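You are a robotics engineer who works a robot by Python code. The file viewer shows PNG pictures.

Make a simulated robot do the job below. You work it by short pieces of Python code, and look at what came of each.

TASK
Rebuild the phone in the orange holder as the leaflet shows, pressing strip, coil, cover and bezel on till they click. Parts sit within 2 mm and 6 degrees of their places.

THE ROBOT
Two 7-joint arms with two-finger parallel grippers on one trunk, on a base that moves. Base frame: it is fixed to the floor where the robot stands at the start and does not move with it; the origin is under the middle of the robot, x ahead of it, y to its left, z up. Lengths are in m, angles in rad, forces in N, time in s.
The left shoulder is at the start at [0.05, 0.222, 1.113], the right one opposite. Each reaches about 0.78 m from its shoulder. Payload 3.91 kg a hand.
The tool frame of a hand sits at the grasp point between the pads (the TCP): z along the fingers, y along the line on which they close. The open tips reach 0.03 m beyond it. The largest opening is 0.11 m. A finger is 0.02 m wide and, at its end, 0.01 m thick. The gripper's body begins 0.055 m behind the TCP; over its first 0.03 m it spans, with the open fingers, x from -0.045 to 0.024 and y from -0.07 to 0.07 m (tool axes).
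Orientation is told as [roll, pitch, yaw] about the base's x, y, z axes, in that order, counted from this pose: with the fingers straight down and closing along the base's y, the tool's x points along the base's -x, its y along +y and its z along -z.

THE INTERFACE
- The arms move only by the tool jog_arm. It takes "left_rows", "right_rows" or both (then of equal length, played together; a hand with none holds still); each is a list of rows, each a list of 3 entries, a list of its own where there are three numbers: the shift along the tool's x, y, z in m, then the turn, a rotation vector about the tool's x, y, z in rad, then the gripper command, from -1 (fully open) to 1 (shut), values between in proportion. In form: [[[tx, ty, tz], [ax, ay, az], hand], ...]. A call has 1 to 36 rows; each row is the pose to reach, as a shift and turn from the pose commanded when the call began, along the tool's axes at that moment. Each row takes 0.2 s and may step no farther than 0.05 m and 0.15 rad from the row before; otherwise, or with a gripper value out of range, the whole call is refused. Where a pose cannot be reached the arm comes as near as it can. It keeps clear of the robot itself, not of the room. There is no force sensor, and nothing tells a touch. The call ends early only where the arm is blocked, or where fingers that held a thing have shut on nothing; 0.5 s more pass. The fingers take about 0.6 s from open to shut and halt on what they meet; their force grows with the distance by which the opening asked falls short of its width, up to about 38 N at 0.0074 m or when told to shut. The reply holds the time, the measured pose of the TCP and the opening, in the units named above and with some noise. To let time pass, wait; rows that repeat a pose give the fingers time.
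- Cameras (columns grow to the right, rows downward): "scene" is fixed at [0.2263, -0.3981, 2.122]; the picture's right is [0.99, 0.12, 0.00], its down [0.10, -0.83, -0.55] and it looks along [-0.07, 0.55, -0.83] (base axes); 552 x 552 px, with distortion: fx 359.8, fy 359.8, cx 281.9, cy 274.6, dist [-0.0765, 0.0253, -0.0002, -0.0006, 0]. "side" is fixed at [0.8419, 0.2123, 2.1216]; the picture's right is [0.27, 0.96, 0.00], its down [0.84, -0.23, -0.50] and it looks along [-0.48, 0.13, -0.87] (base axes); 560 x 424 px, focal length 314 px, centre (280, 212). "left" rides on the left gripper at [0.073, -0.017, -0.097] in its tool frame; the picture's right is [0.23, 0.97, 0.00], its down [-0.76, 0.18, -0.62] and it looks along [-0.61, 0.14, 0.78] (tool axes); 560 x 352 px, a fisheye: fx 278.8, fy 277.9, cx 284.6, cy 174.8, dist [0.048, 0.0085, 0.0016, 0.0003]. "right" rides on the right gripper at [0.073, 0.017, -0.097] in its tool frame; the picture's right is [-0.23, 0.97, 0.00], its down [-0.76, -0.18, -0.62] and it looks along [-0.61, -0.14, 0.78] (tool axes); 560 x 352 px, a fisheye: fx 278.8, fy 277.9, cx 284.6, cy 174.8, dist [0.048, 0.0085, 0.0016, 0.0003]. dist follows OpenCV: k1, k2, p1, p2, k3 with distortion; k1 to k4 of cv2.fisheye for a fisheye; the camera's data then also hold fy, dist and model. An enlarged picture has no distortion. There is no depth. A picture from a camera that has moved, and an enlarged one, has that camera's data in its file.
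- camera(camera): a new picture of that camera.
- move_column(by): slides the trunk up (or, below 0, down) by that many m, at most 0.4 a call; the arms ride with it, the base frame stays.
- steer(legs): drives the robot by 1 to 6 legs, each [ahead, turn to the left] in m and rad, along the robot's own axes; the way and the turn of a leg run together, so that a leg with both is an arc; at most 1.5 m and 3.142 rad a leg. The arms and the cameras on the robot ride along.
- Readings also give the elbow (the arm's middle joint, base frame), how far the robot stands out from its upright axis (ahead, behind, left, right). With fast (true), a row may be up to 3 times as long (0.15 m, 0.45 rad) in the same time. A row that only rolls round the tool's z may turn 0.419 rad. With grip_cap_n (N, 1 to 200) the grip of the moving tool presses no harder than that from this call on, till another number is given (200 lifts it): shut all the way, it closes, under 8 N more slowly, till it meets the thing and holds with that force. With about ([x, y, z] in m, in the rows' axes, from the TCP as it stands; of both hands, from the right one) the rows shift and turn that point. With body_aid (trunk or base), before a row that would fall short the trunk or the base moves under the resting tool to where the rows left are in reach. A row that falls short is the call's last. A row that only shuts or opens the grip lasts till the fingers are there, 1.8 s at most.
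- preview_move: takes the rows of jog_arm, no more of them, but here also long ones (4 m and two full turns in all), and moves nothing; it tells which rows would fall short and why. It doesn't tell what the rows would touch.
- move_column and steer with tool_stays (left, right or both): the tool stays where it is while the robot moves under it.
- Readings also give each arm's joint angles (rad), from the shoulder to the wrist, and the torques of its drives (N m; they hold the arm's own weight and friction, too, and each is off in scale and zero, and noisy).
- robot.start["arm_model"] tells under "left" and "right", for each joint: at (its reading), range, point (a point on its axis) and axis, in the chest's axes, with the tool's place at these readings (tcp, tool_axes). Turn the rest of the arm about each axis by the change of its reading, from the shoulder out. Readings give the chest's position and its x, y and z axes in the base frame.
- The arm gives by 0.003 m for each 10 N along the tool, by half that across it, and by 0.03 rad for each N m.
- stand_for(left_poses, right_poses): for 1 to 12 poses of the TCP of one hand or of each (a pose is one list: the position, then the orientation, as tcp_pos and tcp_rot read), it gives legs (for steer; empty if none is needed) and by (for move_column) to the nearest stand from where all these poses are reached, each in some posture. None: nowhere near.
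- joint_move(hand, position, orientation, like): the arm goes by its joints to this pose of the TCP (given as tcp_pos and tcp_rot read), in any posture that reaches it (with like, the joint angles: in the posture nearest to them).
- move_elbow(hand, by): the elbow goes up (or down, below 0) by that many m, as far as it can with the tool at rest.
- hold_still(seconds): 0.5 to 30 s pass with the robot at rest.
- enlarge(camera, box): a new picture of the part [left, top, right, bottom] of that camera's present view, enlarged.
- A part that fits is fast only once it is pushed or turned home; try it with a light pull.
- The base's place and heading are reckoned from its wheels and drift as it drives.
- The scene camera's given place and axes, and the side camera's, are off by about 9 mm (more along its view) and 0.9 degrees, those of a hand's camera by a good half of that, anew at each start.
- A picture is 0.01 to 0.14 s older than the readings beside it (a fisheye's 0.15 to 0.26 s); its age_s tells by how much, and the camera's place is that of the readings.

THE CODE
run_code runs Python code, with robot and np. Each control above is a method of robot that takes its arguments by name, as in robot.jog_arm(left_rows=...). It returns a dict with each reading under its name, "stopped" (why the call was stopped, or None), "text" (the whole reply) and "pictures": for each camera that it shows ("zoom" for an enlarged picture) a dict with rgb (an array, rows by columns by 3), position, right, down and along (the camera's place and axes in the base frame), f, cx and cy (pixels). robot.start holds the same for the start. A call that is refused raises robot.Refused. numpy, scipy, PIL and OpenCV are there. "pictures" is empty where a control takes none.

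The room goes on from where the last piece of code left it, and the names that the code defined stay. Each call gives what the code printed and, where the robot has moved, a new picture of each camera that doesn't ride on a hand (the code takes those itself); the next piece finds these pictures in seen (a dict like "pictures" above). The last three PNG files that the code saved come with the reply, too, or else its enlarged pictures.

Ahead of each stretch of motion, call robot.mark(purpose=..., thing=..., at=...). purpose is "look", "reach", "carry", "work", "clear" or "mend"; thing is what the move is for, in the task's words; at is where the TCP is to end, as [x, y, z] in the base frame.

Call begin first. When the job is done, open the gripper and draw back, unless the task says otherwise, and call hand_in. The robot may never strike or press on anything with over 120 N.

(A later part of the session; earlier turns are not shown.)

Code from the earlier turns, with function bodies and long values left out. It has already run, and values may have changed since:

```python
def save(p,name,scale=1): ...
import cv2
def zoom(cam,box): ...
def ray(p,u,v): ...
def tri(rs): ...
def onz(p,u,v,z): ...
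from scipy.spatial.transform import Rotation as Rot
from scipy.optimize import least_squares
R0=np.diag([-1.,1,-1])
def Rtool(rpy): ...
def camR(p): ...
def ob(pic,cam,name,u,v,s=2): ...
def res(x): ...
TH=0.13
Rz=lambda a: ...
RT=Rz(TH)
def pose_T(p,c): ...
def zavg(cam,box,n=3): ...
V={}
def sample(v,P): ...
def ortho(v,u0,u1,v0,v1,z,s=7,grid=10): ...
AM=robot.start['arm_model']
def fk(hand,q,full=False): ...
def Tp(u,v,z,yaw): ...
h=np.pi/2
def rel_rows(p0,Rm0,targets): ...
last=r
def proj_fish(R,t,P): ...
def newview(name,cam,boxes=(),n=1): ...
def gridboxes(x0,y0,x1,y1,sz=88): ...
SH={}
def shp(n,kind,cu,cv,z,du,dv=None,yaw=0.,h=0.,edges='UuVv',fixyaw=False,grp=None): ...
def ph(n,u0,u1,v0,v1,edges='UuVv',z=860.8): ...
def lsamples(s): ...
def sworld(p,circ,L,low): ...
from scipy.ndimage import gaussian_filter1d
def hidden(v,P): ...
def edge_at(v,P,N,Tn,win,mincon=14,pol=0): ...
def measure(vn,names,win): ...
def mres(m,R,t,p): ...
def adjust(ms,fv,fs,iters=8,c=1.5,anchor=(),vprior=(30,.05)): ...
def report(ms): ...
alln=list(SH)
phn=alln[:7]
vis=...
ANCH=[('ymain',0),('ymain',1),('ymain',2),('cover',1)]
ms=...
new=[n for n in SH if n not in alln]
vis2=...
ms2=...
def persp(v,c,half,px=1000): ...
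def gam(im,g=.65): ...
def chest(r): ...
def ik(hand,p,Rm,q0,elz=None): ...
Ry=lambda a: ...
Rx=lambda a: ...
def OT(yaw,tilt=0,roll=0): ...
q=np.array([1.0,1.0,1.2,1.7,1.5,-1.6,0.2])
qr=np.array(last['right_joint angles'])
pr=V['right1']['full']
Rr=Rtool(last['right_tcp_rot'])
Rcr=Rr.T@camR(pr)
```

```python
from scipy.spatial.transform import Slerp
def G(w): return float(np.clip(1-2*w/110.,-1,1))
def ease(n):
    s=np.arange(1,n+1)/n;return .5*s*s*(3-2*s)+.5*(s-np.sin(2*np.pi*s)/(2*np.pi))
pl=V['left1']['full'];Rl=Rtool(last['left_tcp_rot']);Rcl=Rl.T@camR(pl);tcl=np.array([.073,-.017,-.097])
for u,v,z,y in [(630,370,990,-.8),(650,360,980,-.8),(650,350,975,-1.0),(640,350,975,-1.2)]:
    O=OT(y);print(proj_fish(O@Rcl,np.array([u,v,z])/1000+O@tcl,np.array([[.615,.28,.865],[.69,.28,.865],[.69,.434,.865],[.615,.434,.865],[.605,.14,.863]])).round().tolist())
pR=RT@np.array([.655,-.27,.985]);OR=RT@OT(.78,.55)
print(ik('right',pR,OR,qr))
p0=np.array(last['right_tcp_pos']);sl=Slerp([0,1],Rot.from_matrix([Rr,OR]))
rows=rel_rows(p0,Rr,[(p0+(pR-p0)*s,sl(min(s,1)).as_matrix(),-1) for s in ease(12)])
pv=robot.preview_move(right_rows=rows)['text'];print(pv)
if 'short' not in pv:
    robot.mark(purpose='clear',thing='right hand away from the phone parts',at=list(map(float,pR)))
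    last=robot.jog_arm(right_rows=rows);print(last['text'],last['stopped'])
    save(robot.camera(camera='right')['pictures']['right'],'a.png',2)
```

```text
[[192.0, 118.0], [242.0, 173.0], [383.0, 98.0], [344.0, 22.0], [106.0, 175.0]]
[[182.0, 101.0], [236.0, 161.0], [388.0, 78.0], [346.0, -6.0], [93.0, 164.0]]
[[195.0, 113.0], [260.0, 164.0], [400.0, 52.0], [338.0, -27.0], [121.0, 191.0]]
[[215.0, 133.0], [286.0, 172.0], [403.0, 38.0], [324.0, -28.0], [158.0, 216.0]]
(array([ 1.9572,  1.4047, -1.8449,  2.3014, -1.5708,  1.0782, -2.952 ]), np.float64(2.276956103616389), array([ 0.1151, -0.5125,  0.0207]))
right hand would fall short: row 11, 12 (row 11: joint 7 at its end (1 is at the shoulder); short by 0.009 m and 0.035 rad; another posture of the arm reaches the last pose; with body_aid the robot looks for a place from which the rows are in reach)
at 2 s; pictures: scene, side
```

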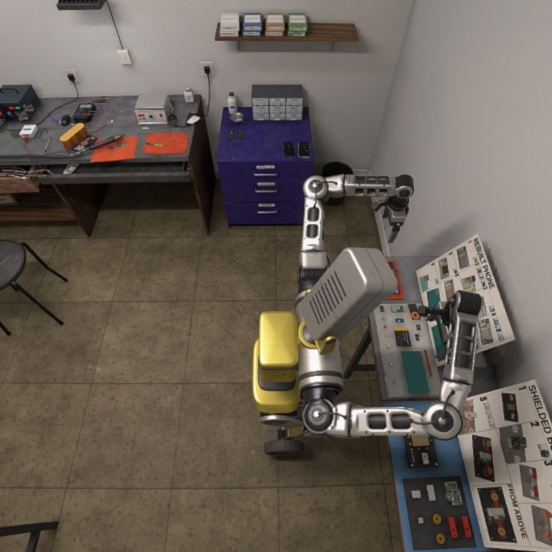

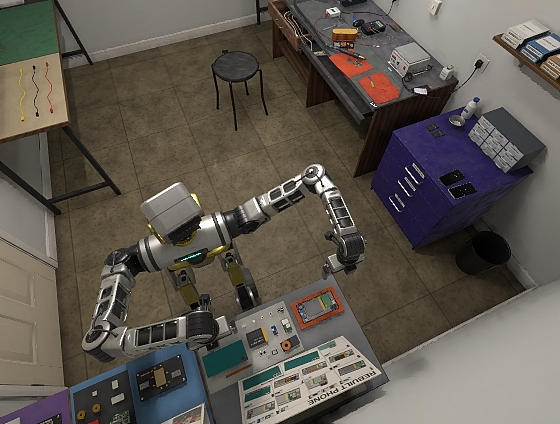

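```python
pR=RT@np.array([.63,-.23,.975]);OR=RT@OT(.70,.52)
sl=Slerp([0,1],Rot.from_matrix([Rr,OR]))
rows=rel_rows(p0,Rr,[(p0+(pR-p0)*s,sl(min(s,1)).as_matrix(),-1) for s in ease(12)])
pv=robot.preview_move(right_rows=rows)['text'];print(pv)
if 'would fall short' not in pv:
    robot.mark(purpose='clear',thing='right hand away from the phone parts',at=list(map(float,pR)))
    last=robot.jog_arm(right_rows=rows);print(last['text'],last['stopped'])
    save(robot.camera(camera='right')['pictures']['right'],'a.png',2)
```

```text
every row is in reach
t: 4.8
left_tcp_pos: [0.5514, 0.5148, 1.1045]
left_tcp_rot: [0.0, 0.0, 0.134]
left_grip_width: 0.11
left_joint angles: [-0.003, 2.011, 0.216, 1.667, 2.035, -1.721, 0.18]
left_joint torques: [4.79, 10.68, 7.12, -2.75, 0.14, -0.06, 0.12]
left_elbow: [0.2682, 0.5134, 1.2414]
right_tcp_pos: [0.6551, -0.1455, 0.9745]
right_tcp_rot: [0.005, -0.524, 0.828]
right_grip_width: 0.1101
right_joint angles: [1.651, 1.374, -1.539, 2.402, -1.658, 1.141, -2.77]
right_joint torques: [4.83, -1.22, 4.33, -0.72, 0.07, -0.47, 0.12]
right_elbow: [0.4597, -0.4703, 1.1202]
right joints allow a turn about the tool's z of: [5.76, -0.175]
trunk travel left (down, up): [-0.355, 0.128]
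robot x, y, heading: [0.264, 0.0167, 0.134]
stands out: [0.424, 0.293, 0.554, 0.571]
chest position: [0.2636, 0.016, 1.1125]
chest axes: [[0.991, 0.1341, 0.0001], [-0.1341, 0.991, 0.0001], [-0.0001, -0.0001, 1.0]] None
at 5 s; pictures: scene, side, a.png
```

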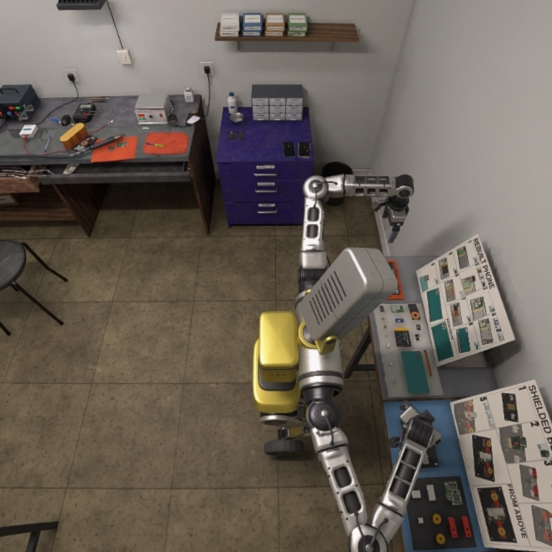

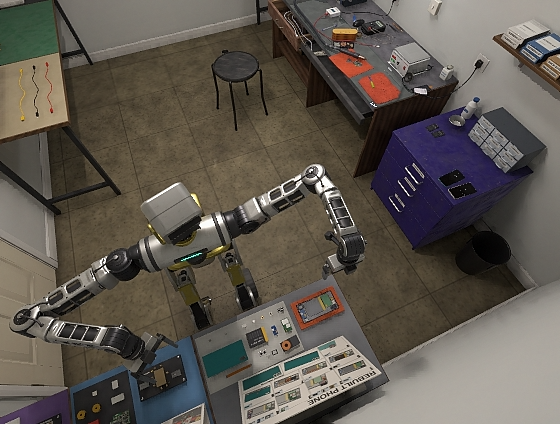

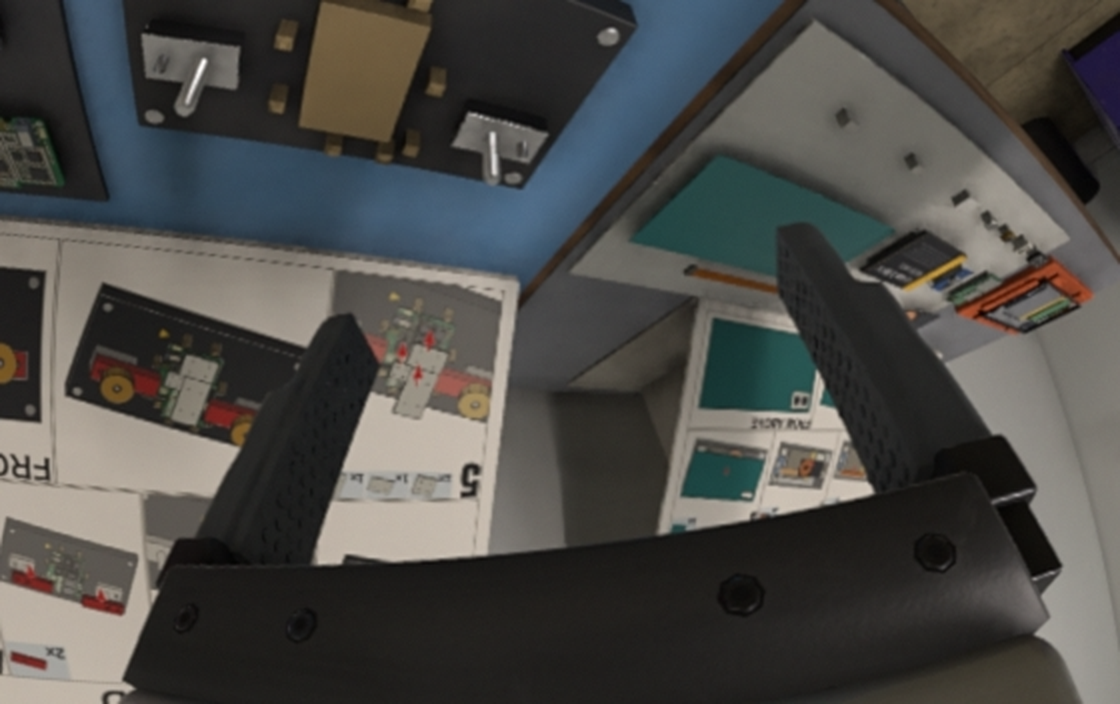

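```python
pL=RT@np.array([.645,.355,.985]);yawL=-.6
ql,e,el=ik('left',pL,RT@OT(yawL),np.array([1.5,1.2,-1.25,1.9,1.6,-1.8,-.1]),elz=0.0);print(ql,e,el)
robot.mark(purpose='reach',thing='front camera',at=list(map(float,RT@np.array([.605,.1396,.891]))))
last=robot.joint_move(hand='left',position=list(map(float,pL)),orientation=[0,0,TH+yawL],like=list(map(float,ql)));print(last['text'],last['stopped'])
cmdp=pL.copy();cmdR=RT@OT(yawL);cmdw=110.
v=newview('left2','left');save(v['full'],'a.png',2)
```

```text
[ 1.5041  1.3416 -1.2832  1.9123  1.632  -1.7856 -0.0295] 1.8110736084142475e-05 [ 0.1365  0.5077 -0.0001]
t: 8.0
left_tcp_pos: [0.5949, 0.436, 0.9862]
left_tcp_rot: [0.0, -0.001, -0.467]
left_grip_width: 0.11
left_joint angles: [1.45, 1.339, -1.222, 1.913, 1.623, -1.798, -0.028]
left_joint torques: [6.46, 0.71, 7.6, -0.39, 0.12, 0.14, 0.11]
left_elbow: [0.3299, 0.5367, 1.1087]
right_tcp_pos: [0.6551, -0.1454, 0.9747]
right_tcp_rot: [0.003, -0.522, 0.824]
right_grip_width: 0.1101
right_joint angles: [1.651, 1.374, -1.541, 2.402, -1.66, 1.141, -2.766]
right_joint torques: [5.55, -2.32, 4.56, -0.78, -0.01, -0.52, 0.12]
right_elbow: [0.459, -0.4725, 1.1198]
trunk travel left (down, up): [-0.355, 0.128]
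robot x, y, heading: [0.264, 0.0167, 0.134]
stands out: [0.435, 0.293, 0.571, 0.571]
chest position: [0.2637, 0.016, 1.113]
chest axes: [[0.991, 0.1341, 0.0001], [-0.1341, 0.991, 0.0001], [-0.0001, -0.0001, 1.0]] None
at 8 s; pictures: scene, side, a.png
```

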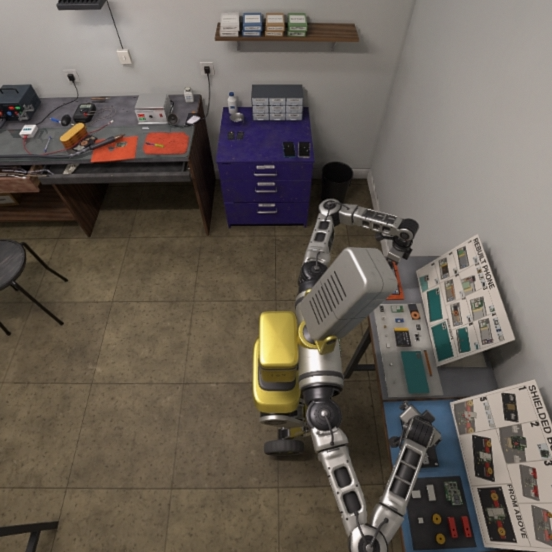

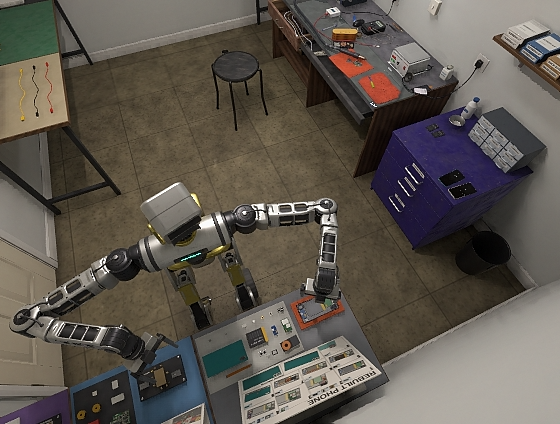

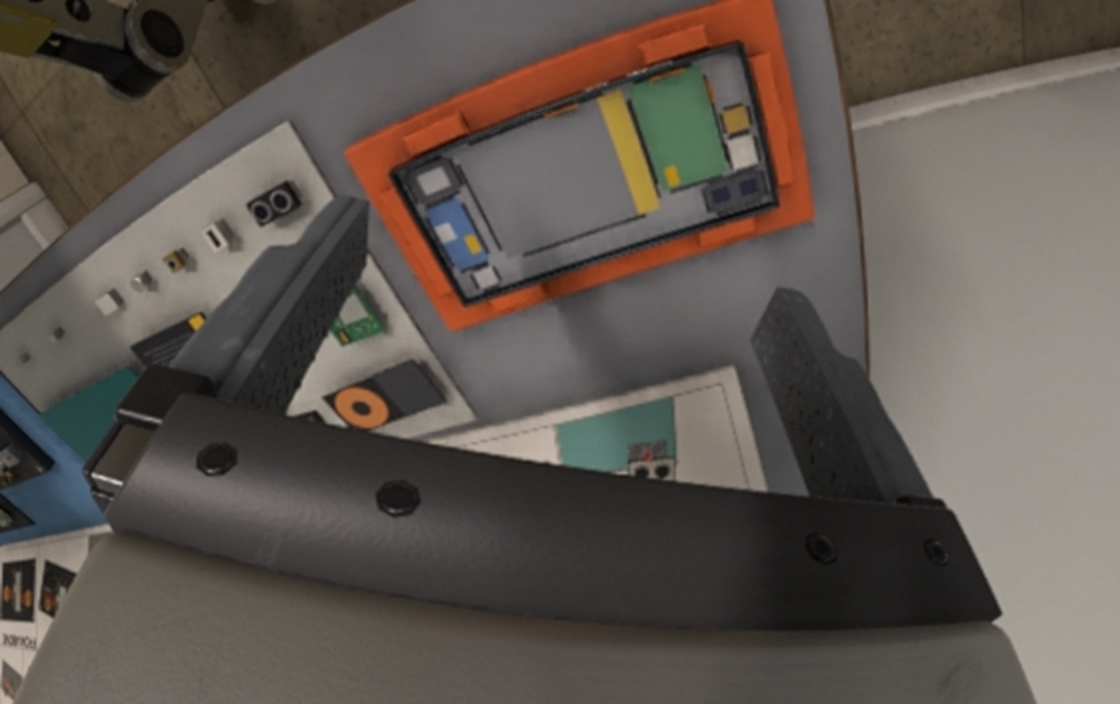

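```python
HE={'left':[Rcl,tcl*1000],'right':[Rcr,np.array([73,17,-97.])]}
def toolT(v):
    Rc,tc=HE[v['cam']];R=v['R']@Rc.T;return R,v['t']*1000-R@tc
def hitbox(o,D,lo,hi):
    with np.errstate(all='ignore'):
        a=(np.array(lo)-o)/D;b=(np.array(hi)-o)/D
    t0=np.minimum(a,b).max(1);t1=np.maximum(a,b).min(1);return (t0<t1)&(t1>0)&(t0<1)
def hidden(v,P):
    if v.get('cam') not in HE: return np.zeros(len(P),bool)
    R,t=toolT(v);o=HE[v['cam']][1];D=(P-t)@R-o;w=v['read'][v['cam']+'_grip_width']*500;m=v.get('margin',1.0)
    H=hitbox(o,D,[-45,-58,-130],[25,58,-54])
    for s in (1,-1):
        for y0,y1,z0,z1,x in ((w-m,w+9,-60,29+m,10+m),(w,w+15,-60,6,11),(w-10,w+17,-130,-45,20)):
            H|=hitbox(o,D,[-x,min(s*y0,s*y1),z0],[x,max(s*y0,s*y1),z1])
    for lo,hi in v.get('occ',[]): H|=hitbox(v['t']*1000,P-v['t']*1000,lo,hi)
    return H
def guess(v,ref):
    """pose of v from the reading's change since the located view ref"""
    a=V[ref]['full'];b=v['full'];Ra=camR(a);Rb=camR(b)
    v['R']=V[ref]['R']@Ra.T@Rb;v['t']=V[ref]['t']+V[ref]['R']@Ra.T@(b['position']-a['position'])
def locate(vn,names,wins=(3,2,1,.5),quiet=False):
    for w in wins:
        ms=measure(vn,names,w);adjust(ms,[vn],[],c=max(1.,w*2),vprior=(4,.01))
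    if not quiet: report(ms)
    return ms
v=V['left2'];v['tiles']=[zavg('left',b,1) for b in gridboxes(185,10,400,160,86)+gridboxes(40,80,160,165,62)+gridboxes(155,135,230,220,75)+[[355,135,440,220],[135,85,215,165]]]
guess(v,'left1')
good=[n for n in alln if n not in('batbox','rbox')]
locate('left2',good)
newview('right2','right',gridboxes(440,90,550,175,45)+gridboxes(305,70,400,160,70));guess(V['right2'],'right1')
print(toolT(v),RT.T@last['left_tcp_pos'])
save(gam(persp(v,[655,412,861],(45,32),1200)),'a.png');save(gam(persp(v,[652,298,861],(48,36),1200)),'b.png')
save(gam(persp(V['right2'],[652,250,861],(90,50),1200)),'c.png')
```

```text
left2 ymain:6/0.1 ysub:9/0.3 spkp:20/0.7 rc1:6/0.5 rc2:10/0.8 mainpcb:36/1.2 sh2:9/1.8 coilo:13/0.6 coili:21/0.7 rl1:3/0.9 rl2:7/1.9 earslot:19/0.8 flens:9/0.5
(array([[-0.8242,  0.5662,  0.0088],
       [ 0.5663,  0.824 ,  0.0181],
       [ 0.003 ,  0.0199, -0.9998]]), array([636.3875, 346.0133, 994.5093])) [0.6464 0.3552 0.9862]
at 8 s; pictures: a.png, b.png, c.png
```

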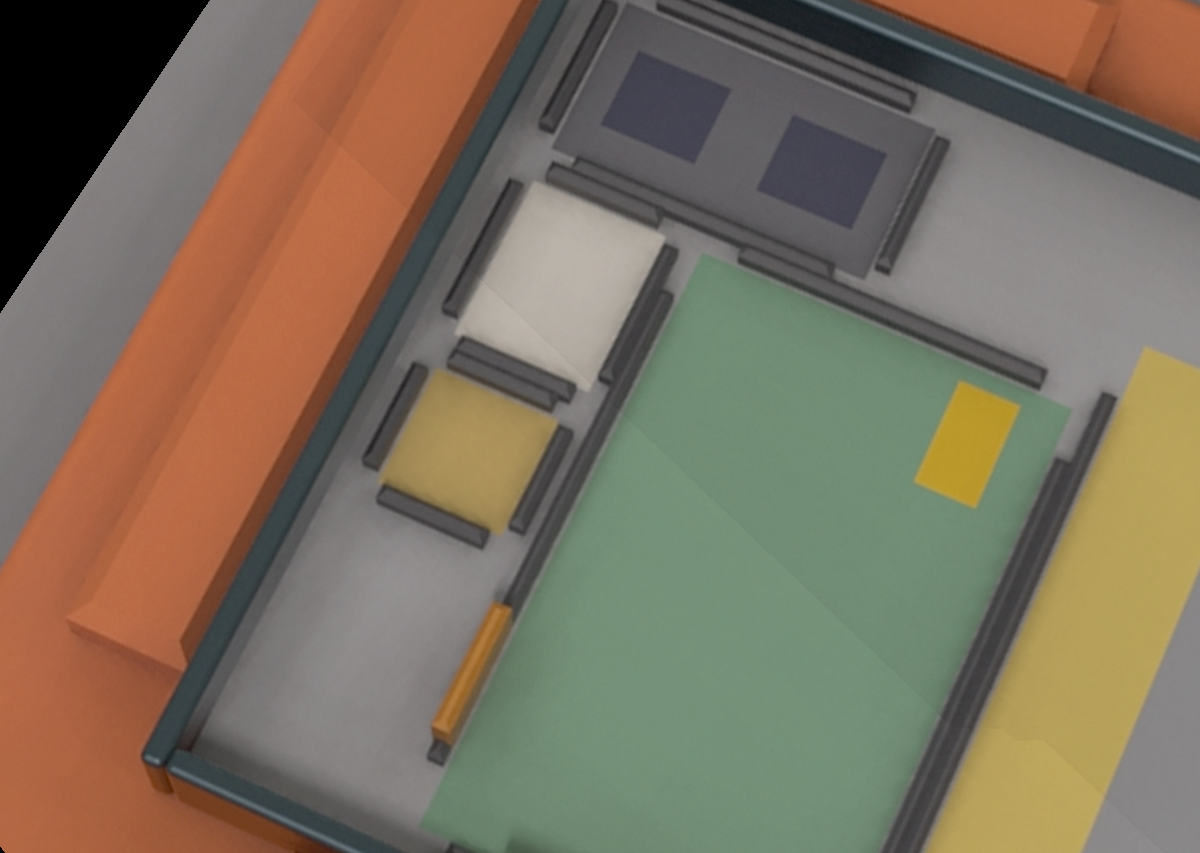

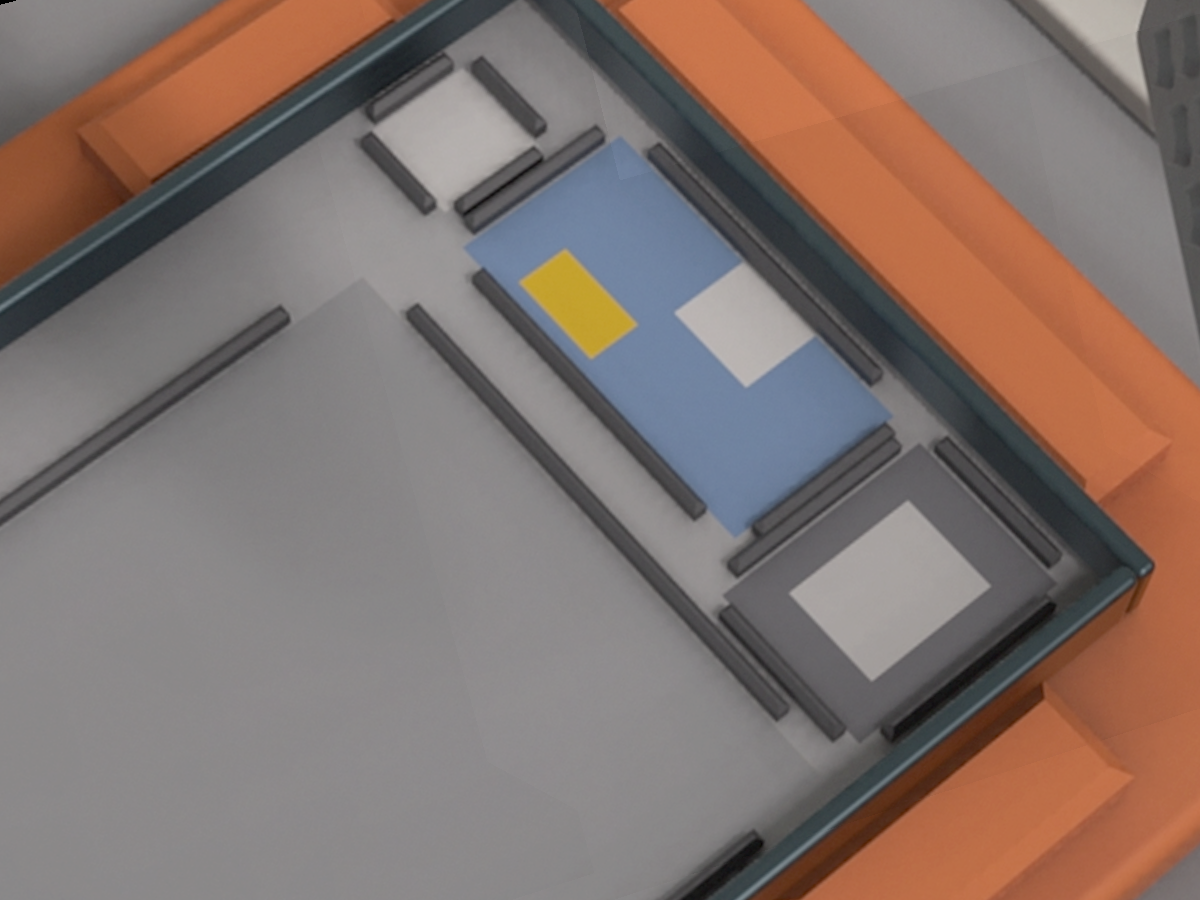

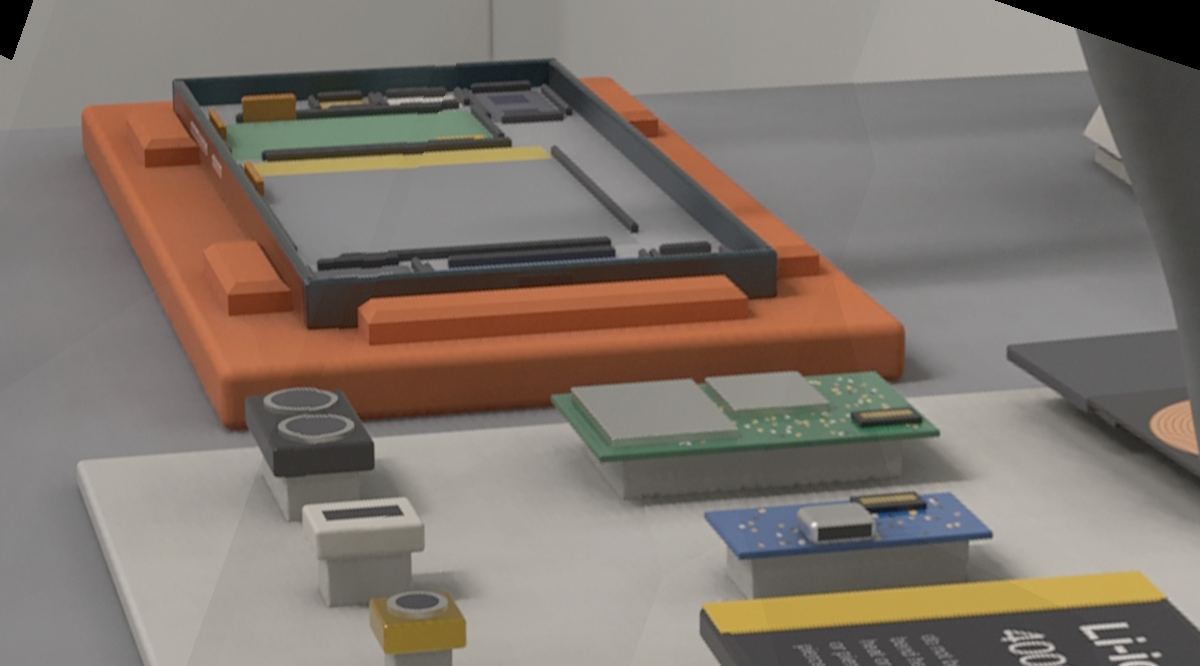

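```python
def coarse(vn,names,rng=8,step=.5):
    v=V[vn];Ps=[];Ns=[]
    for n in names:
        s=SH[n];L=lsamples(s)[::2];P,N,_=sworld(s['p'],s['circ'],L,np.zeros(len(L)));k=~hidden(v,P);Ps.append(P[k]);Ns.append(N[k])
    P=np.vstack(Ps);N=np.vstack(Ns);a=P.mean(0)-v['t']*1000;a/=np.linalg.norm(a);r=np.cross(a,[0,0,1.]);r/=np.linalg.norm(r);d=np.cross(a,r)
    Tn=np.cross([0,0,1.],N);N=np.cross(Tn,a);N/=np.linalg.norm(N,axis=1)[:,None]
    g=np.arange(-rng,rng+.01,step);X,Y=np.meshgrid(g,g);off=X.reshape(-1,1)*r+Y.reshape(-1,1)*d
    Q=P[None]+off[:,None];A=sample(v,(Q+N*step*.8)/1000);B=sample(v,(Q-N*step*.8)/1000)
    sc=np.minimum(np.linalg.norm(A-B,axis=-1),30).mean(1);i=sc.argmax();v['t']=v['t']-off[i]/1000
    return off[i].round(1),round(float(sc[i]),1),round(float(np.median(sc)),1)
guess(V['left2'],'left1');print(coarse('left2',phn));locate('left2',phn,(1.5,1));locate('left2',good,(2,1.5,1,.5))
print(coarse('right2',['mainpcb','subpcb','sh1','sh2','rbox','earbox'],12,.7));r2n=['mainpcb','subpcb','sh1','sh2','rbox','earbox','earslot','fbox','batband','batbox','yband'];locate('right2',r2n,(3,2,1));r2n+=['cover','stripo'];locate('right2',r2n,(4,3,2,1))
vis['left2']=alln;vis['right2']=[n for n in r2n if n in alln]
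for win in (.8,.6):
    ms=sum([measure(k,vis[k],win) for k in vis],[]);adjust(ms,list(vis),alln,anchor=ANCH,c=1.)
report([m for m in ms if m['v'][-1]=='2'])
shp('wall','far',652.7,356.8,865.8,75.6,155.4,fixyaw=True)
shp('wallin','near',652.7,356.8,865.8,72.6,152.4,fixyaw=True)
shp('tab1','far',629.9,416.2,865.3,10.6,1.4,fixyaw=True);shp('tab2','far',619.0,401.3,865.3,1.4,14,fixyaw=True);shp('tab3','far',619.0,357.7,865.3,1.4,14,fixyaw=True)
new=[n for n in SH if n not in alln]
vis2['left2']=new;vis2['right2']=['wall','earbox','fbox','vib','mat','ped1','ped3','ped4','tab1','tab2','tab3','ribb','ribb2','usb'];vis2['left1']=new;vis2['left0']+=['tab1','tab2','tab3','wallin'];vis2['right0']+=['tab1','tab2','tab3','wallin'];vis2['side0']=new;vis2['scene0']=new
for win in (.9,.6,.4):
    ms2=sum([measure(k,vis2[k],win) for k in vis2],[]);adjust(ms2,[],new,c=1.)
for n in SH: print(n,SH[n]['p'].round(3),SH[n]['sd'][[2,6]].round(2))
for k in ('left0','left1','left2'):
    R,t=toolT(V[k]);print(k,t,Rot.from_matrix(R@R0.T).as_euler('xyz'))
```

```text
(array([ 1.8, -5.2,  1.3]), 24.9, 8.2)
left2 ymain:22/0.1 ysub:22/0.1 usbp:19/0.1 spkp:36/0.1 rc1:22/0.0 rc2:22/0.0 yband:32/0.0
left2 ymain:22/0.0 ysub:22/0.1 usbp:19/0.1 spkp:36/0.1 rc1:22/0.0 rc2:22/0.1 yband:32/0.1 mainpcb:43/0.2 sh2:17/0.2 coilo:30/0.1 coili:30/0.0 rl1:24/0.3 rl2:24/0.3 earslot:24/0.1 flens:16/0.4
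(array([-3. ,  0.1, -1.9]), 27.6, 14.0)
right2 mainpcb:80/0.4 subpcb:76/0.3 sh1:35/0.3 sh2:24/0.5 rbox:63/0.4 earbox:25/0.3 earslot:24/0.3 fbox:32/0.3 batband:19/0.3 batbox:45/0.3 yband:30/0.1
right2 mainpcb:80/0.5 subpcb:75/0.3 sh1:35/0.3 sh2:24/0.4 rbox:62/0.3 earbox:26/0.3 earslot:24/0.1 fbox:32/0.4 batband:19/0.2 batbox:39/0.2 yband:32/0.1 cover:60/0.3 stripo:22/0.2
left2 ymain:22/0.0 ysub:22/0.0 usbp:19/0.0 spkp:36/0.1 rc1:22/0.0 rc2:22/0.0 yband:32/0.0 mainpcb:43/0.1 sh2:17/0.0 batbox:20/0.2 coilo:30/0.1 coili:30/0.1 rl1:24/0.1 rl2:24/0.1 rbox:64/0.1 earslot:24/0.0 flens:16/0.2
right2 mainpcb:81/0.4 subpcb:75/0.2 sh1:35/0.2 sh2:23/0.1 rbox:63/0.2 earslot:24/0.1 batband:19/0.1 batbox:43/0.1 yband:31/0.1 cover:61/0.2 stripo:22/0.1
ymain [662.9   391.4   860.8     8.864   4.883   0.      0.   ] [0. 1.]
ysub [662.728 296.842 860.829   9.145   4.984   0.      0.   ] [0.12 1.  ]
usbp [652.736 287.688 860.87    8.863   7.399   0.      0.   ] [0.13 1.  ]
spkp [627.928 294.354 860.914   9.603  12.599   0.      0.   ] [0.14 1.  ]
rc1 [678.679 409.822 860.775   7.003   7.819   0.      0.   ] [0.12 1.  ]
rc2 [678.691 422.768 860.734   7.001   7.821   0.      0.   ] [0.13 1.  ]
yband [650.815 377.462 860.822  49.795   9.991   0.      0.   ] [0.1 1. ]
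mainpcb [666.635 215.21  860.314  48.851  29.668  -0.001   0.226] [0.15 0.11]
sh1 [653.677 215.702 861.92   18.064  24.688   0.      0.   ] [0.16 1.  ]
sh2 [671.578 220.194 861.842  14.112  15.764   0.      0.   ] [0.16 1.  ]
subpcb [666.637 165.396 860.25   33.965  16.899   0.      0.026] [0.17 0.1 ]
batband [665.23  125.501 863.485  54.836  10.443  -0.031   0.   ] [0.2 1. ]
batbox [664.122  94.069 863.382  55.444  73.429  -0.03    3.163] [0.21 0.14]
coilo [733.618 184.923 861.804  32.455  32.4    -0.      0.   ] [0.18 1.  ]
coili [733.611 184.924 861.803  12.114  12.     -0.      0.   ] [0.19 1.  ]
rl1 [605.017 223.754 864.737   8.315   8.2    -0.      0.   ] [0.17 1.  ]
rl2 [605.015 210.808 864.725   8.312   8.2    -0.      0.   ] [0.18 1.  ]
rbox [605.006 217.272 863.584  13.778  25.653  -0.001   3.765] [0.17 0.14]
earslot [605.036 175.422 863.525   9.931   3.971  -0.001   0.   ] [0.18 1.  ]
flens [605.009 139.539 864.164   5.136   5.3     0.      0.   ] [0.21 1.  ]
spkw [738.291 135.832 856.955  11.107  14.067  -0.042   0.   ] [0.21 1.  ]
bz1 [723.408 100.887 855.963   9.074   8.9    -0.      0.   ] [0.22 1.  ]
bz2 [723.397  87.934 855.984   9.079   8.9    -0.      0.   ] [0.23 1.  ]
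cover [684.548 -39.9   860.613  75.684 155.442  -0.      0.147] [0.27 0.13]
stripo [743.456  -7.212 855.13    8.933  89.698   0.008   0.   ] [0.28 1.  ]
mat [674.616  57.701 851.994 199.094 368.463  -0.001   0.243] [0.09 0.16]
ped1 [604.79   63.846 859.38   11.62   16.491  -0.007   0.   ] [0.11 1.  ]
ped2 [736.359 107.58  859.209   7.85   17.699  -0.      0.   ] [0.35 1.  ]
ped3 [602.803  -9.893 861.386   6.206   7.765   0.004   0.   ] [0.28 1.  ]
ped4 [602.689 -73.551 861.893   6.004   7.995   0.003   0.   ] [0.44 1.  ]
wall [652.919 356.596 865.853  75.2   155.117   0.      0.   ] [0.06 1.  ]
earbox [605.128 175.461 863.37   13.067  10.483  -0.001   3.698] [0.08 0.14]
fbox [605.021 139.545 863.12    9.777   9.734  -0.002   3.483] [0.09 0.16]
vib [605.051 103.738 862.956   9.599   9.8     0.      3.659] [0.09 0.14]
spkbox [738.432 135.88  856.326  15.596  20.831  -0.041   4.14 ] [0.14 0.27]
bezbox [723.549  94.223 855.497  16.147  27.986  -0.      2.311] [0.13 0.22]
stripbox [743.515  -7.195 855.245   8.9    99.912   0.009   0.   ] [0.18 1.  ]
coilbox [732.624 200.691 861.222  35.025  70.026   0.067   0.   ] [0.2 1. ]
mcon [685.157 206.25  861.403   7.343   2.175  -0.005   0.   ] [0.06 1.  ]
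scon [673.695 169.885 861.449   7.361   2.178  -0.005   0.   ] [0.09 1.  ]
usb [663.609 160.704 863.698   8.428   6.411  -0.006   0.   ] [0.12 1.  ]
ribb [676.595 345.622 862.176   1.309  59.44    0.      1.301] [0.08 0.12]
ribb2 [647.841 307.881 862.181  45.063   1.233   0.      1.382] [0.07 0.12]
green [644.096 400.361 861.122  49.595  30.375  -0.      0.   ] [0.15 1.  ]
blue [655.847 292.355 861.396  33.854  16.919  -0.      0.   ] [0.11 1.  ]
fcamp [646.981 424.31  861.126   9.995  10.29    0.      0.   ] [0.23 1.  ]
earp [661.916 423.768 860.911  13.812  11.093   0.      0.   ] [0.2 1. ]
vibp [681.247 294.858 861.244   9.772   9.866   0.      0.   ] [0.17 1.  ]
wallin [652.289 355.363 867.962  74.114 152.48    0.      0.   ] [0.1 1. ]
tab1 [630.579 416.274 865.651  10.437   1.354   0.      0.   ] [0.13 1.  ]
tab2 [618.949 401.351 865.248   1.47   14.019  -0.      0.   ] [0.15 1.  ]
tab3 [618.909 357.449 865.396   1.427  13.711   0.      0.   ] [0.13 1.  ]
Traceback (most recent call last):
  File "code23", line 27, in <module>
    R,t=toolT(V[k]);print(k,t,Rot.from_matrix(R@R0.T).as_euler('xyz'))
        ~~~~~^^^^^^
  File "code22", line 4, in toolT
    Rc,tc=HE[v['cam']];R=v['R']@Rc.T;return R,v['t']*1000-R@tc
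             ~^^^^^^^
KeyError: 'cam'
at 8 s; pictures: none, as the robot has not moved
```

```python
ZT=29.0
def tipT(v):
    R,t=toolT(v);return t+R[:,2]*ZT,R
def rv(R): return Rot.from_matrix(R).as_rotvec()
for k in ('left1','left2'):
    R,t=toolT(V[k]);rd=V[k]['read'];print(k,t,RT.T@rd['left_tcp_pos']*1000-t,rv(RT.T@Rtool(rd['left_tcp_rot'])@R.T))
def cmd_tip(): return RT.T@(cmdp*1000+cmdR[:,2]*ZT),RT.T@cmdR
LOG=[]
bias=np.zeros(3);biasR=np.zeros(3)
def update_bias(vn,show=True):
    global bias,biasR
    p,R=tipT(V[vn]);c,Rc=cmd_tip();bias=c-p;biasR=rv(Rc@R.T);rd=V[vn]['read']
    Rr_=RT.T@Rtool(rd['left_tcp_rot']);pr_=RT.T@np.array(rd['left_tcp_pos'])*1000+Rr_[:,2]*ZT
    LOG.append(dict(v=vn,cmdp=cmdp.copy(),cmdR=cmdR.copy()))
    if show: print(vn,'tip',p.round(2),'rot vs B',(rv(R@OT(-h).T)*1000).round(1),'| cmd-meas',bias.round(2),(biasR*1000).round(1),'| read-meas',(pr_-p).round(2),(rv(Rr_@R.T)*1000).round(1),'w',rd['left_grip_width'])
update_bias('left2')
def plan(wps,vmax=200.,vend=25.,acc=450.,blend=25.,v0=25.):
    """wps: [(tip mm, R, opening mm)] in the bench frame; rounded corners, eased speed"""
    c,Rc=cmd_tip();B=Rot.from_rotvec(biasR).as_matrix()
    P=[c]+[np.array(w[0],float)+bias for w in wps];Rs=[Rc]+[B@w[1] for w in wps];Ws=[cmdw]+[w[2] for w in wps]
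    X=np.array([np.r_[p,rv(r@Rc.T)*330,w*1e-3] for p,r,w in zip(P,Rs,Ws)])
    pts=[X[0]]
    for i in range(1,len(X)-1):
        a=X[i-1]-X[i];b=X[i+1]-X[i];la=max(np.linalg.norm(a[:3]),1e-6);lb=max(np.linalg.norm(b[:3]),1e-6)
        A=X[i]+a*min(.5,blend/la);Bq=X[i]+b*min(.5,blend/lb)
        for s in np.linspace(0,1,15): pts.append((1-s)**2*A+2*s*(1-s)*X[i]+s*s*Bq)
    pts.append(X[-1]);pts=np.array(pts);d=np.r_[0,np.cumsum(np.linalg.norm(np.diff(pts,axis=0),axis=1)+1e-9)];L=d[-1]
    s=np.linspace(0,L,400);vv=np.minimum(vmax,np.minimum(np.sqrt(v0**2+2*acc*s),np.sqrt(vend**2+acc*.8*np.maximum(0,L-s-3))))
    t=np.r_[0,np.cumsum(np.diff(s)/(.5*(vv[1:]+vv[:-1])))];n=max(1,int(np.ceil(t[-1]/.2)))
    si=np.interp(np.arange(1,n+1)/n*t[-1],t,s);Y=np.array([np.interp(si,d,pts[:,j]) for j in range(7)]).T
    out=[]
    for y in Y:
        R=RT@Rot.from_rotvec(y[3:6]/330).as_matrix()@Rc;out.append(((RT@y[:3]-R[:,2]*ZT)/1000,R,y[6]*1e3))
    return out
def play(tg,**kw):
    global last,cmdp,cmdR,cmdw
    rows=rel_rows(cmdp,cmdR,[(p,R,G(w)) for p,R,w in tg])
    if np.linalg.norm(tg[-1][0]-cmdp)>.05:
        pv=robot.preview_move(left_rows=rows)['text']
        if 'every row' not in pv: raise RuntimeError(pv)
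    last=robot.jog_arm(left_rows=rows,**kw);cmdp,cmdR,cmdw=tg[-1]
    print('rows',len(rows),'t',last['t'],'stopped',last['stopped'],'read-cmd',(RT.T@(np.array(last['left_tcp_pos'])-cmdp)*1000).round(1),'w',last['left_grip_width'],'q',last['left_joint angles'],'tau',last['left_joint torques'])
def go(wps,kw={},**pk): play(plan(wps,**pk),**kw)
def mark(purpose,thing,tip): robot.mark(purpose=purpose,thing=thing,at=[round(float(x),4) for x in RT@(np.array(tip)+bias+[0,0,ZT])/1000])
OB=OT(-h);OA=OT(0)
mark('reach','front camera',[605,139.5,861.2])
go([([607,160,915],OB,26),([605,139.5,880],OB,22)])
v=newview('f1','left');save(v['full'],'a.png',2)
```

```text
left1 [ 608.4577  437.2853 1111.2255] [ 4.8268  1.7164 -6.8255] [ 0.0048 -0.004   0.0031]
left2 [638.8858 354.2627 990.9158] [ 7.5148  0.9389 -4.7158] [ 0.0054 -0.0105 -0.0009]
left2 tip [638.6  354.09 961.92] rot vs B [ -0.7  11.8 974.7] | cmd-meas [ 6.4   0.91 -5.92] [ 5.9 -9.7 -3.9] | read-meas [ 7.82  1.09 -4.72] [  5.4 -10.5  -0.9] w 0.11
rows 14 t 11.2 stopped None read-cmd [ 1.2 -2.3 -0.3] w 0.0231 q [1.332, 0.829, -1.374, 2.185, 1.438, -1.686, -0.248] tau [8.37, 0.92, 6.17, 0.5, 0.11, -0.01, 0.15]
at 11 s; pictures: scene, side, a.png
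```

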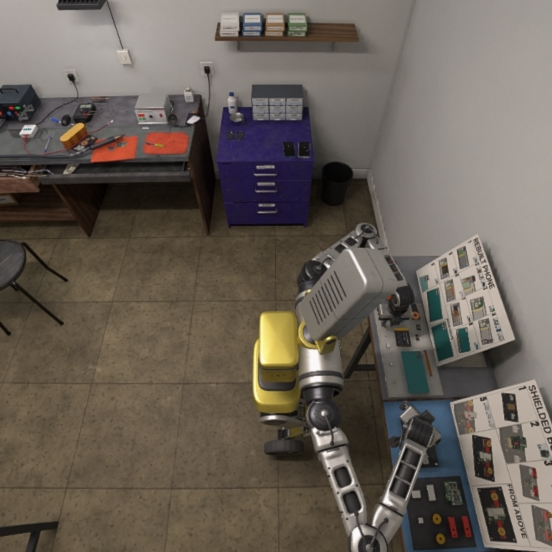

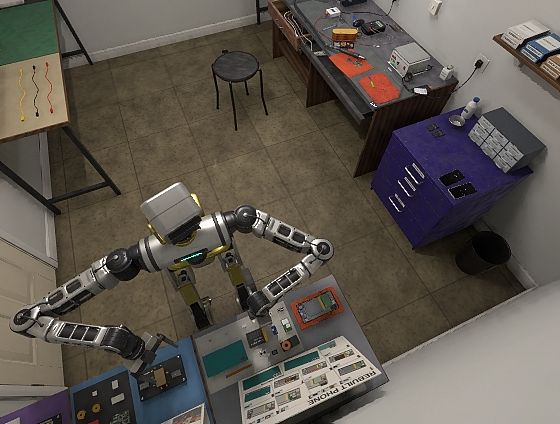

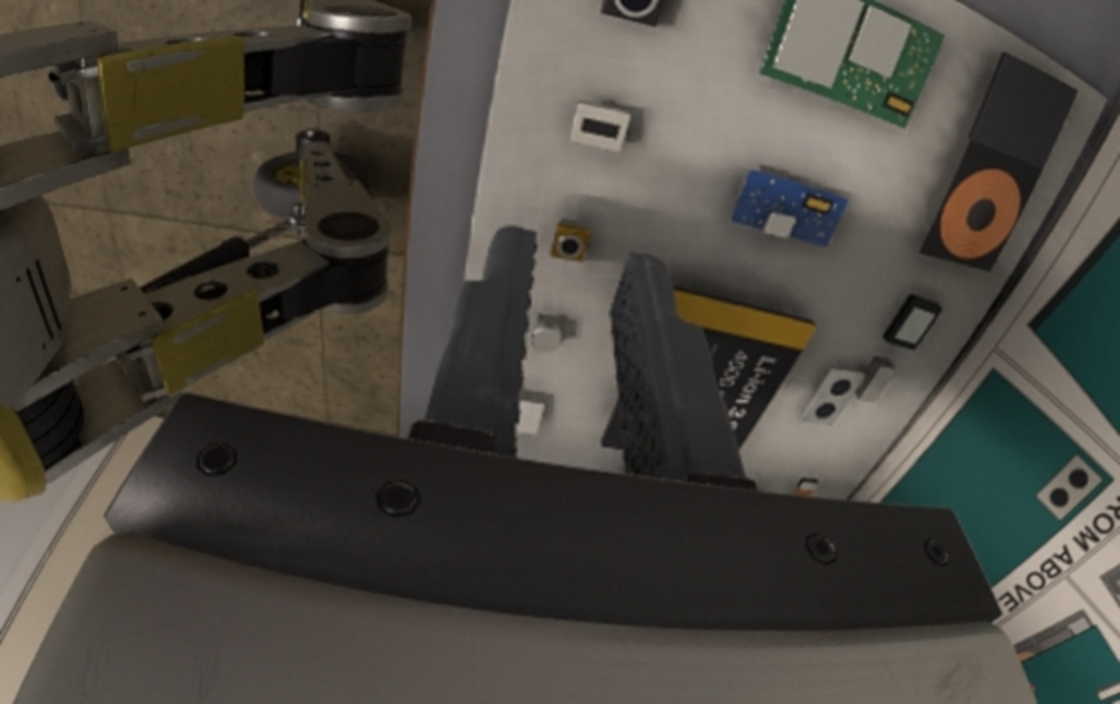

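```python
def cover_boxes(px,sz=88,pad=7):
    px=px[(px[:,0]>3)&(px[:,0]<557)&(px[:,1]>3)&(px[:,1]<349)];out=[]
    X,Y=np.meshgrid(np.arange(0,560-sz+1,8),np.arange(0,352-sz+1,8));X=X.ravel();Y=Y.ravel()
    while len(px)>2 and len(out)<14:
        lo=np.where(np.c_[X,Y]==0,0,pad)
        M=(px[None,:,0]>(X+lo[:,0])[:,None])&(px[None,:,0]<X[:,None]+sz-pad)&(px[None,:,1]>(Y+lo[:,1])[:,None])&(px[None,:,1]<Y[:,None]+sz-pad)
        c=M.sum(1);i=c.argmax()
        if c[i]<3: break
        m=(px[M[i]].min(0)+px[M[i]].max(0))/2;x=np.clip(m[0]-sz/2,0,560-sz);y=np.clip(m[1]-sz/2,0,352-sz)
        out.append([x,y,x+sz,y+sz]);px=px[~M[i]]
    return out
def addtiles(v,names,extra=()):
    P=[sworld(SH[n]['p'],SH[n]['circ'],lsamples(SH[n]),0*lsamples(SH[n])[:,0])[0] for n in names];P=np.vstack(P) if P else np.zeros((0,3));P=P[~hidden(v,P)]
    P=np.vstack([P]+[np.repeat(np.atleast_2d(e),3,0) for e in extra])
    v['tiles']+=[zoom(v['cam'],b) for b in cover_boxes(proj_fish(v['R'],v['t'],P/1000))]
def tipcorners(v):
    p,R=tipT(v);w=v['read']['left_grip_width']*500
    return np.array([p+R@np.array([x,s*y,0]) for x in(-10,10) for s in (1,-1) for y in (w,w+7)])
guess(v,'left2');addtiles(v,alln+['vib','ped1'],[tipcorners(v)]);print(len(v['tiles']))
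print(coarse('f1',['earslot','subpcb','mainpcb','flens','sh1','sh2'],6))
locate('f1',good,(2,1,.5,.3));update_bias('f1')
FZ=[zavg('left',b,2) for b in ([230,100,300,170],[290,115,360,185],[220,150,310,240],[290,160,380,250])]
save(np.vstack([np.hstack([gam(FZ[0]['rgb']),gam(FZ[1]['rgb'])]),np.hstack([gam(FZ[2]['rgb']),gam(FZ[3]['rgb'])])]),'a.png')
save(np.hstack([gam(t['rgb']) for t in V['left2']['tiles'][-2:][::-1]]),'b.png')
def rview(c,half=(30,18),px=1100,names=None):
    v=newview('r','right');v['R']=V['right2']['R'].copy();v['t']=V['right2']['t'].copy()
    q=proj_fish(v['R'],v['t'],np.array(c)/1000)[0];s=max(16,half[0]/np.linalg.norm(np.array(c)-v['t']*1000)*330)
    v['tiles']=[zavg('right',[max(0,q[0]-s),max(0,q[1]-s),min(560,q[0]+s),q[1]+s],2)]
    if names: locate('r',names,(1.5,.8))
    return gam(persp(v,c,half,px))
save(rview([605,140,872],(30,24)),'c.png')
```

```text
13
(array([-0.1, -0.5,  0. ]), 26.0, 8.0)
f1 mainpcb:90/0.3 sh1:48/0.5 sh2:24/0.1 subpcb:70/0.3 batband:26/0.4 coilo:48/0.3 coili:36/0.3 rl2:11/1.4 earslot:24/0.3 flens:16/0.4 spkw:40/0.2 bz1:27/0.4 bz2:27/0.4
f1 tip [604.28 140.22 881.33] rot vs B [ 12.3  -1.7 -10.3] | cmd-meas [ 7.11  0.19 -7.25] [-6.4 -8.1  6.4] | read-meas [ 8.36 -1.95 -7.53] [-2.4 -8.4  4. ] w 0.0231
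at 11 s; pictures: a.png, b.png, c.png
```

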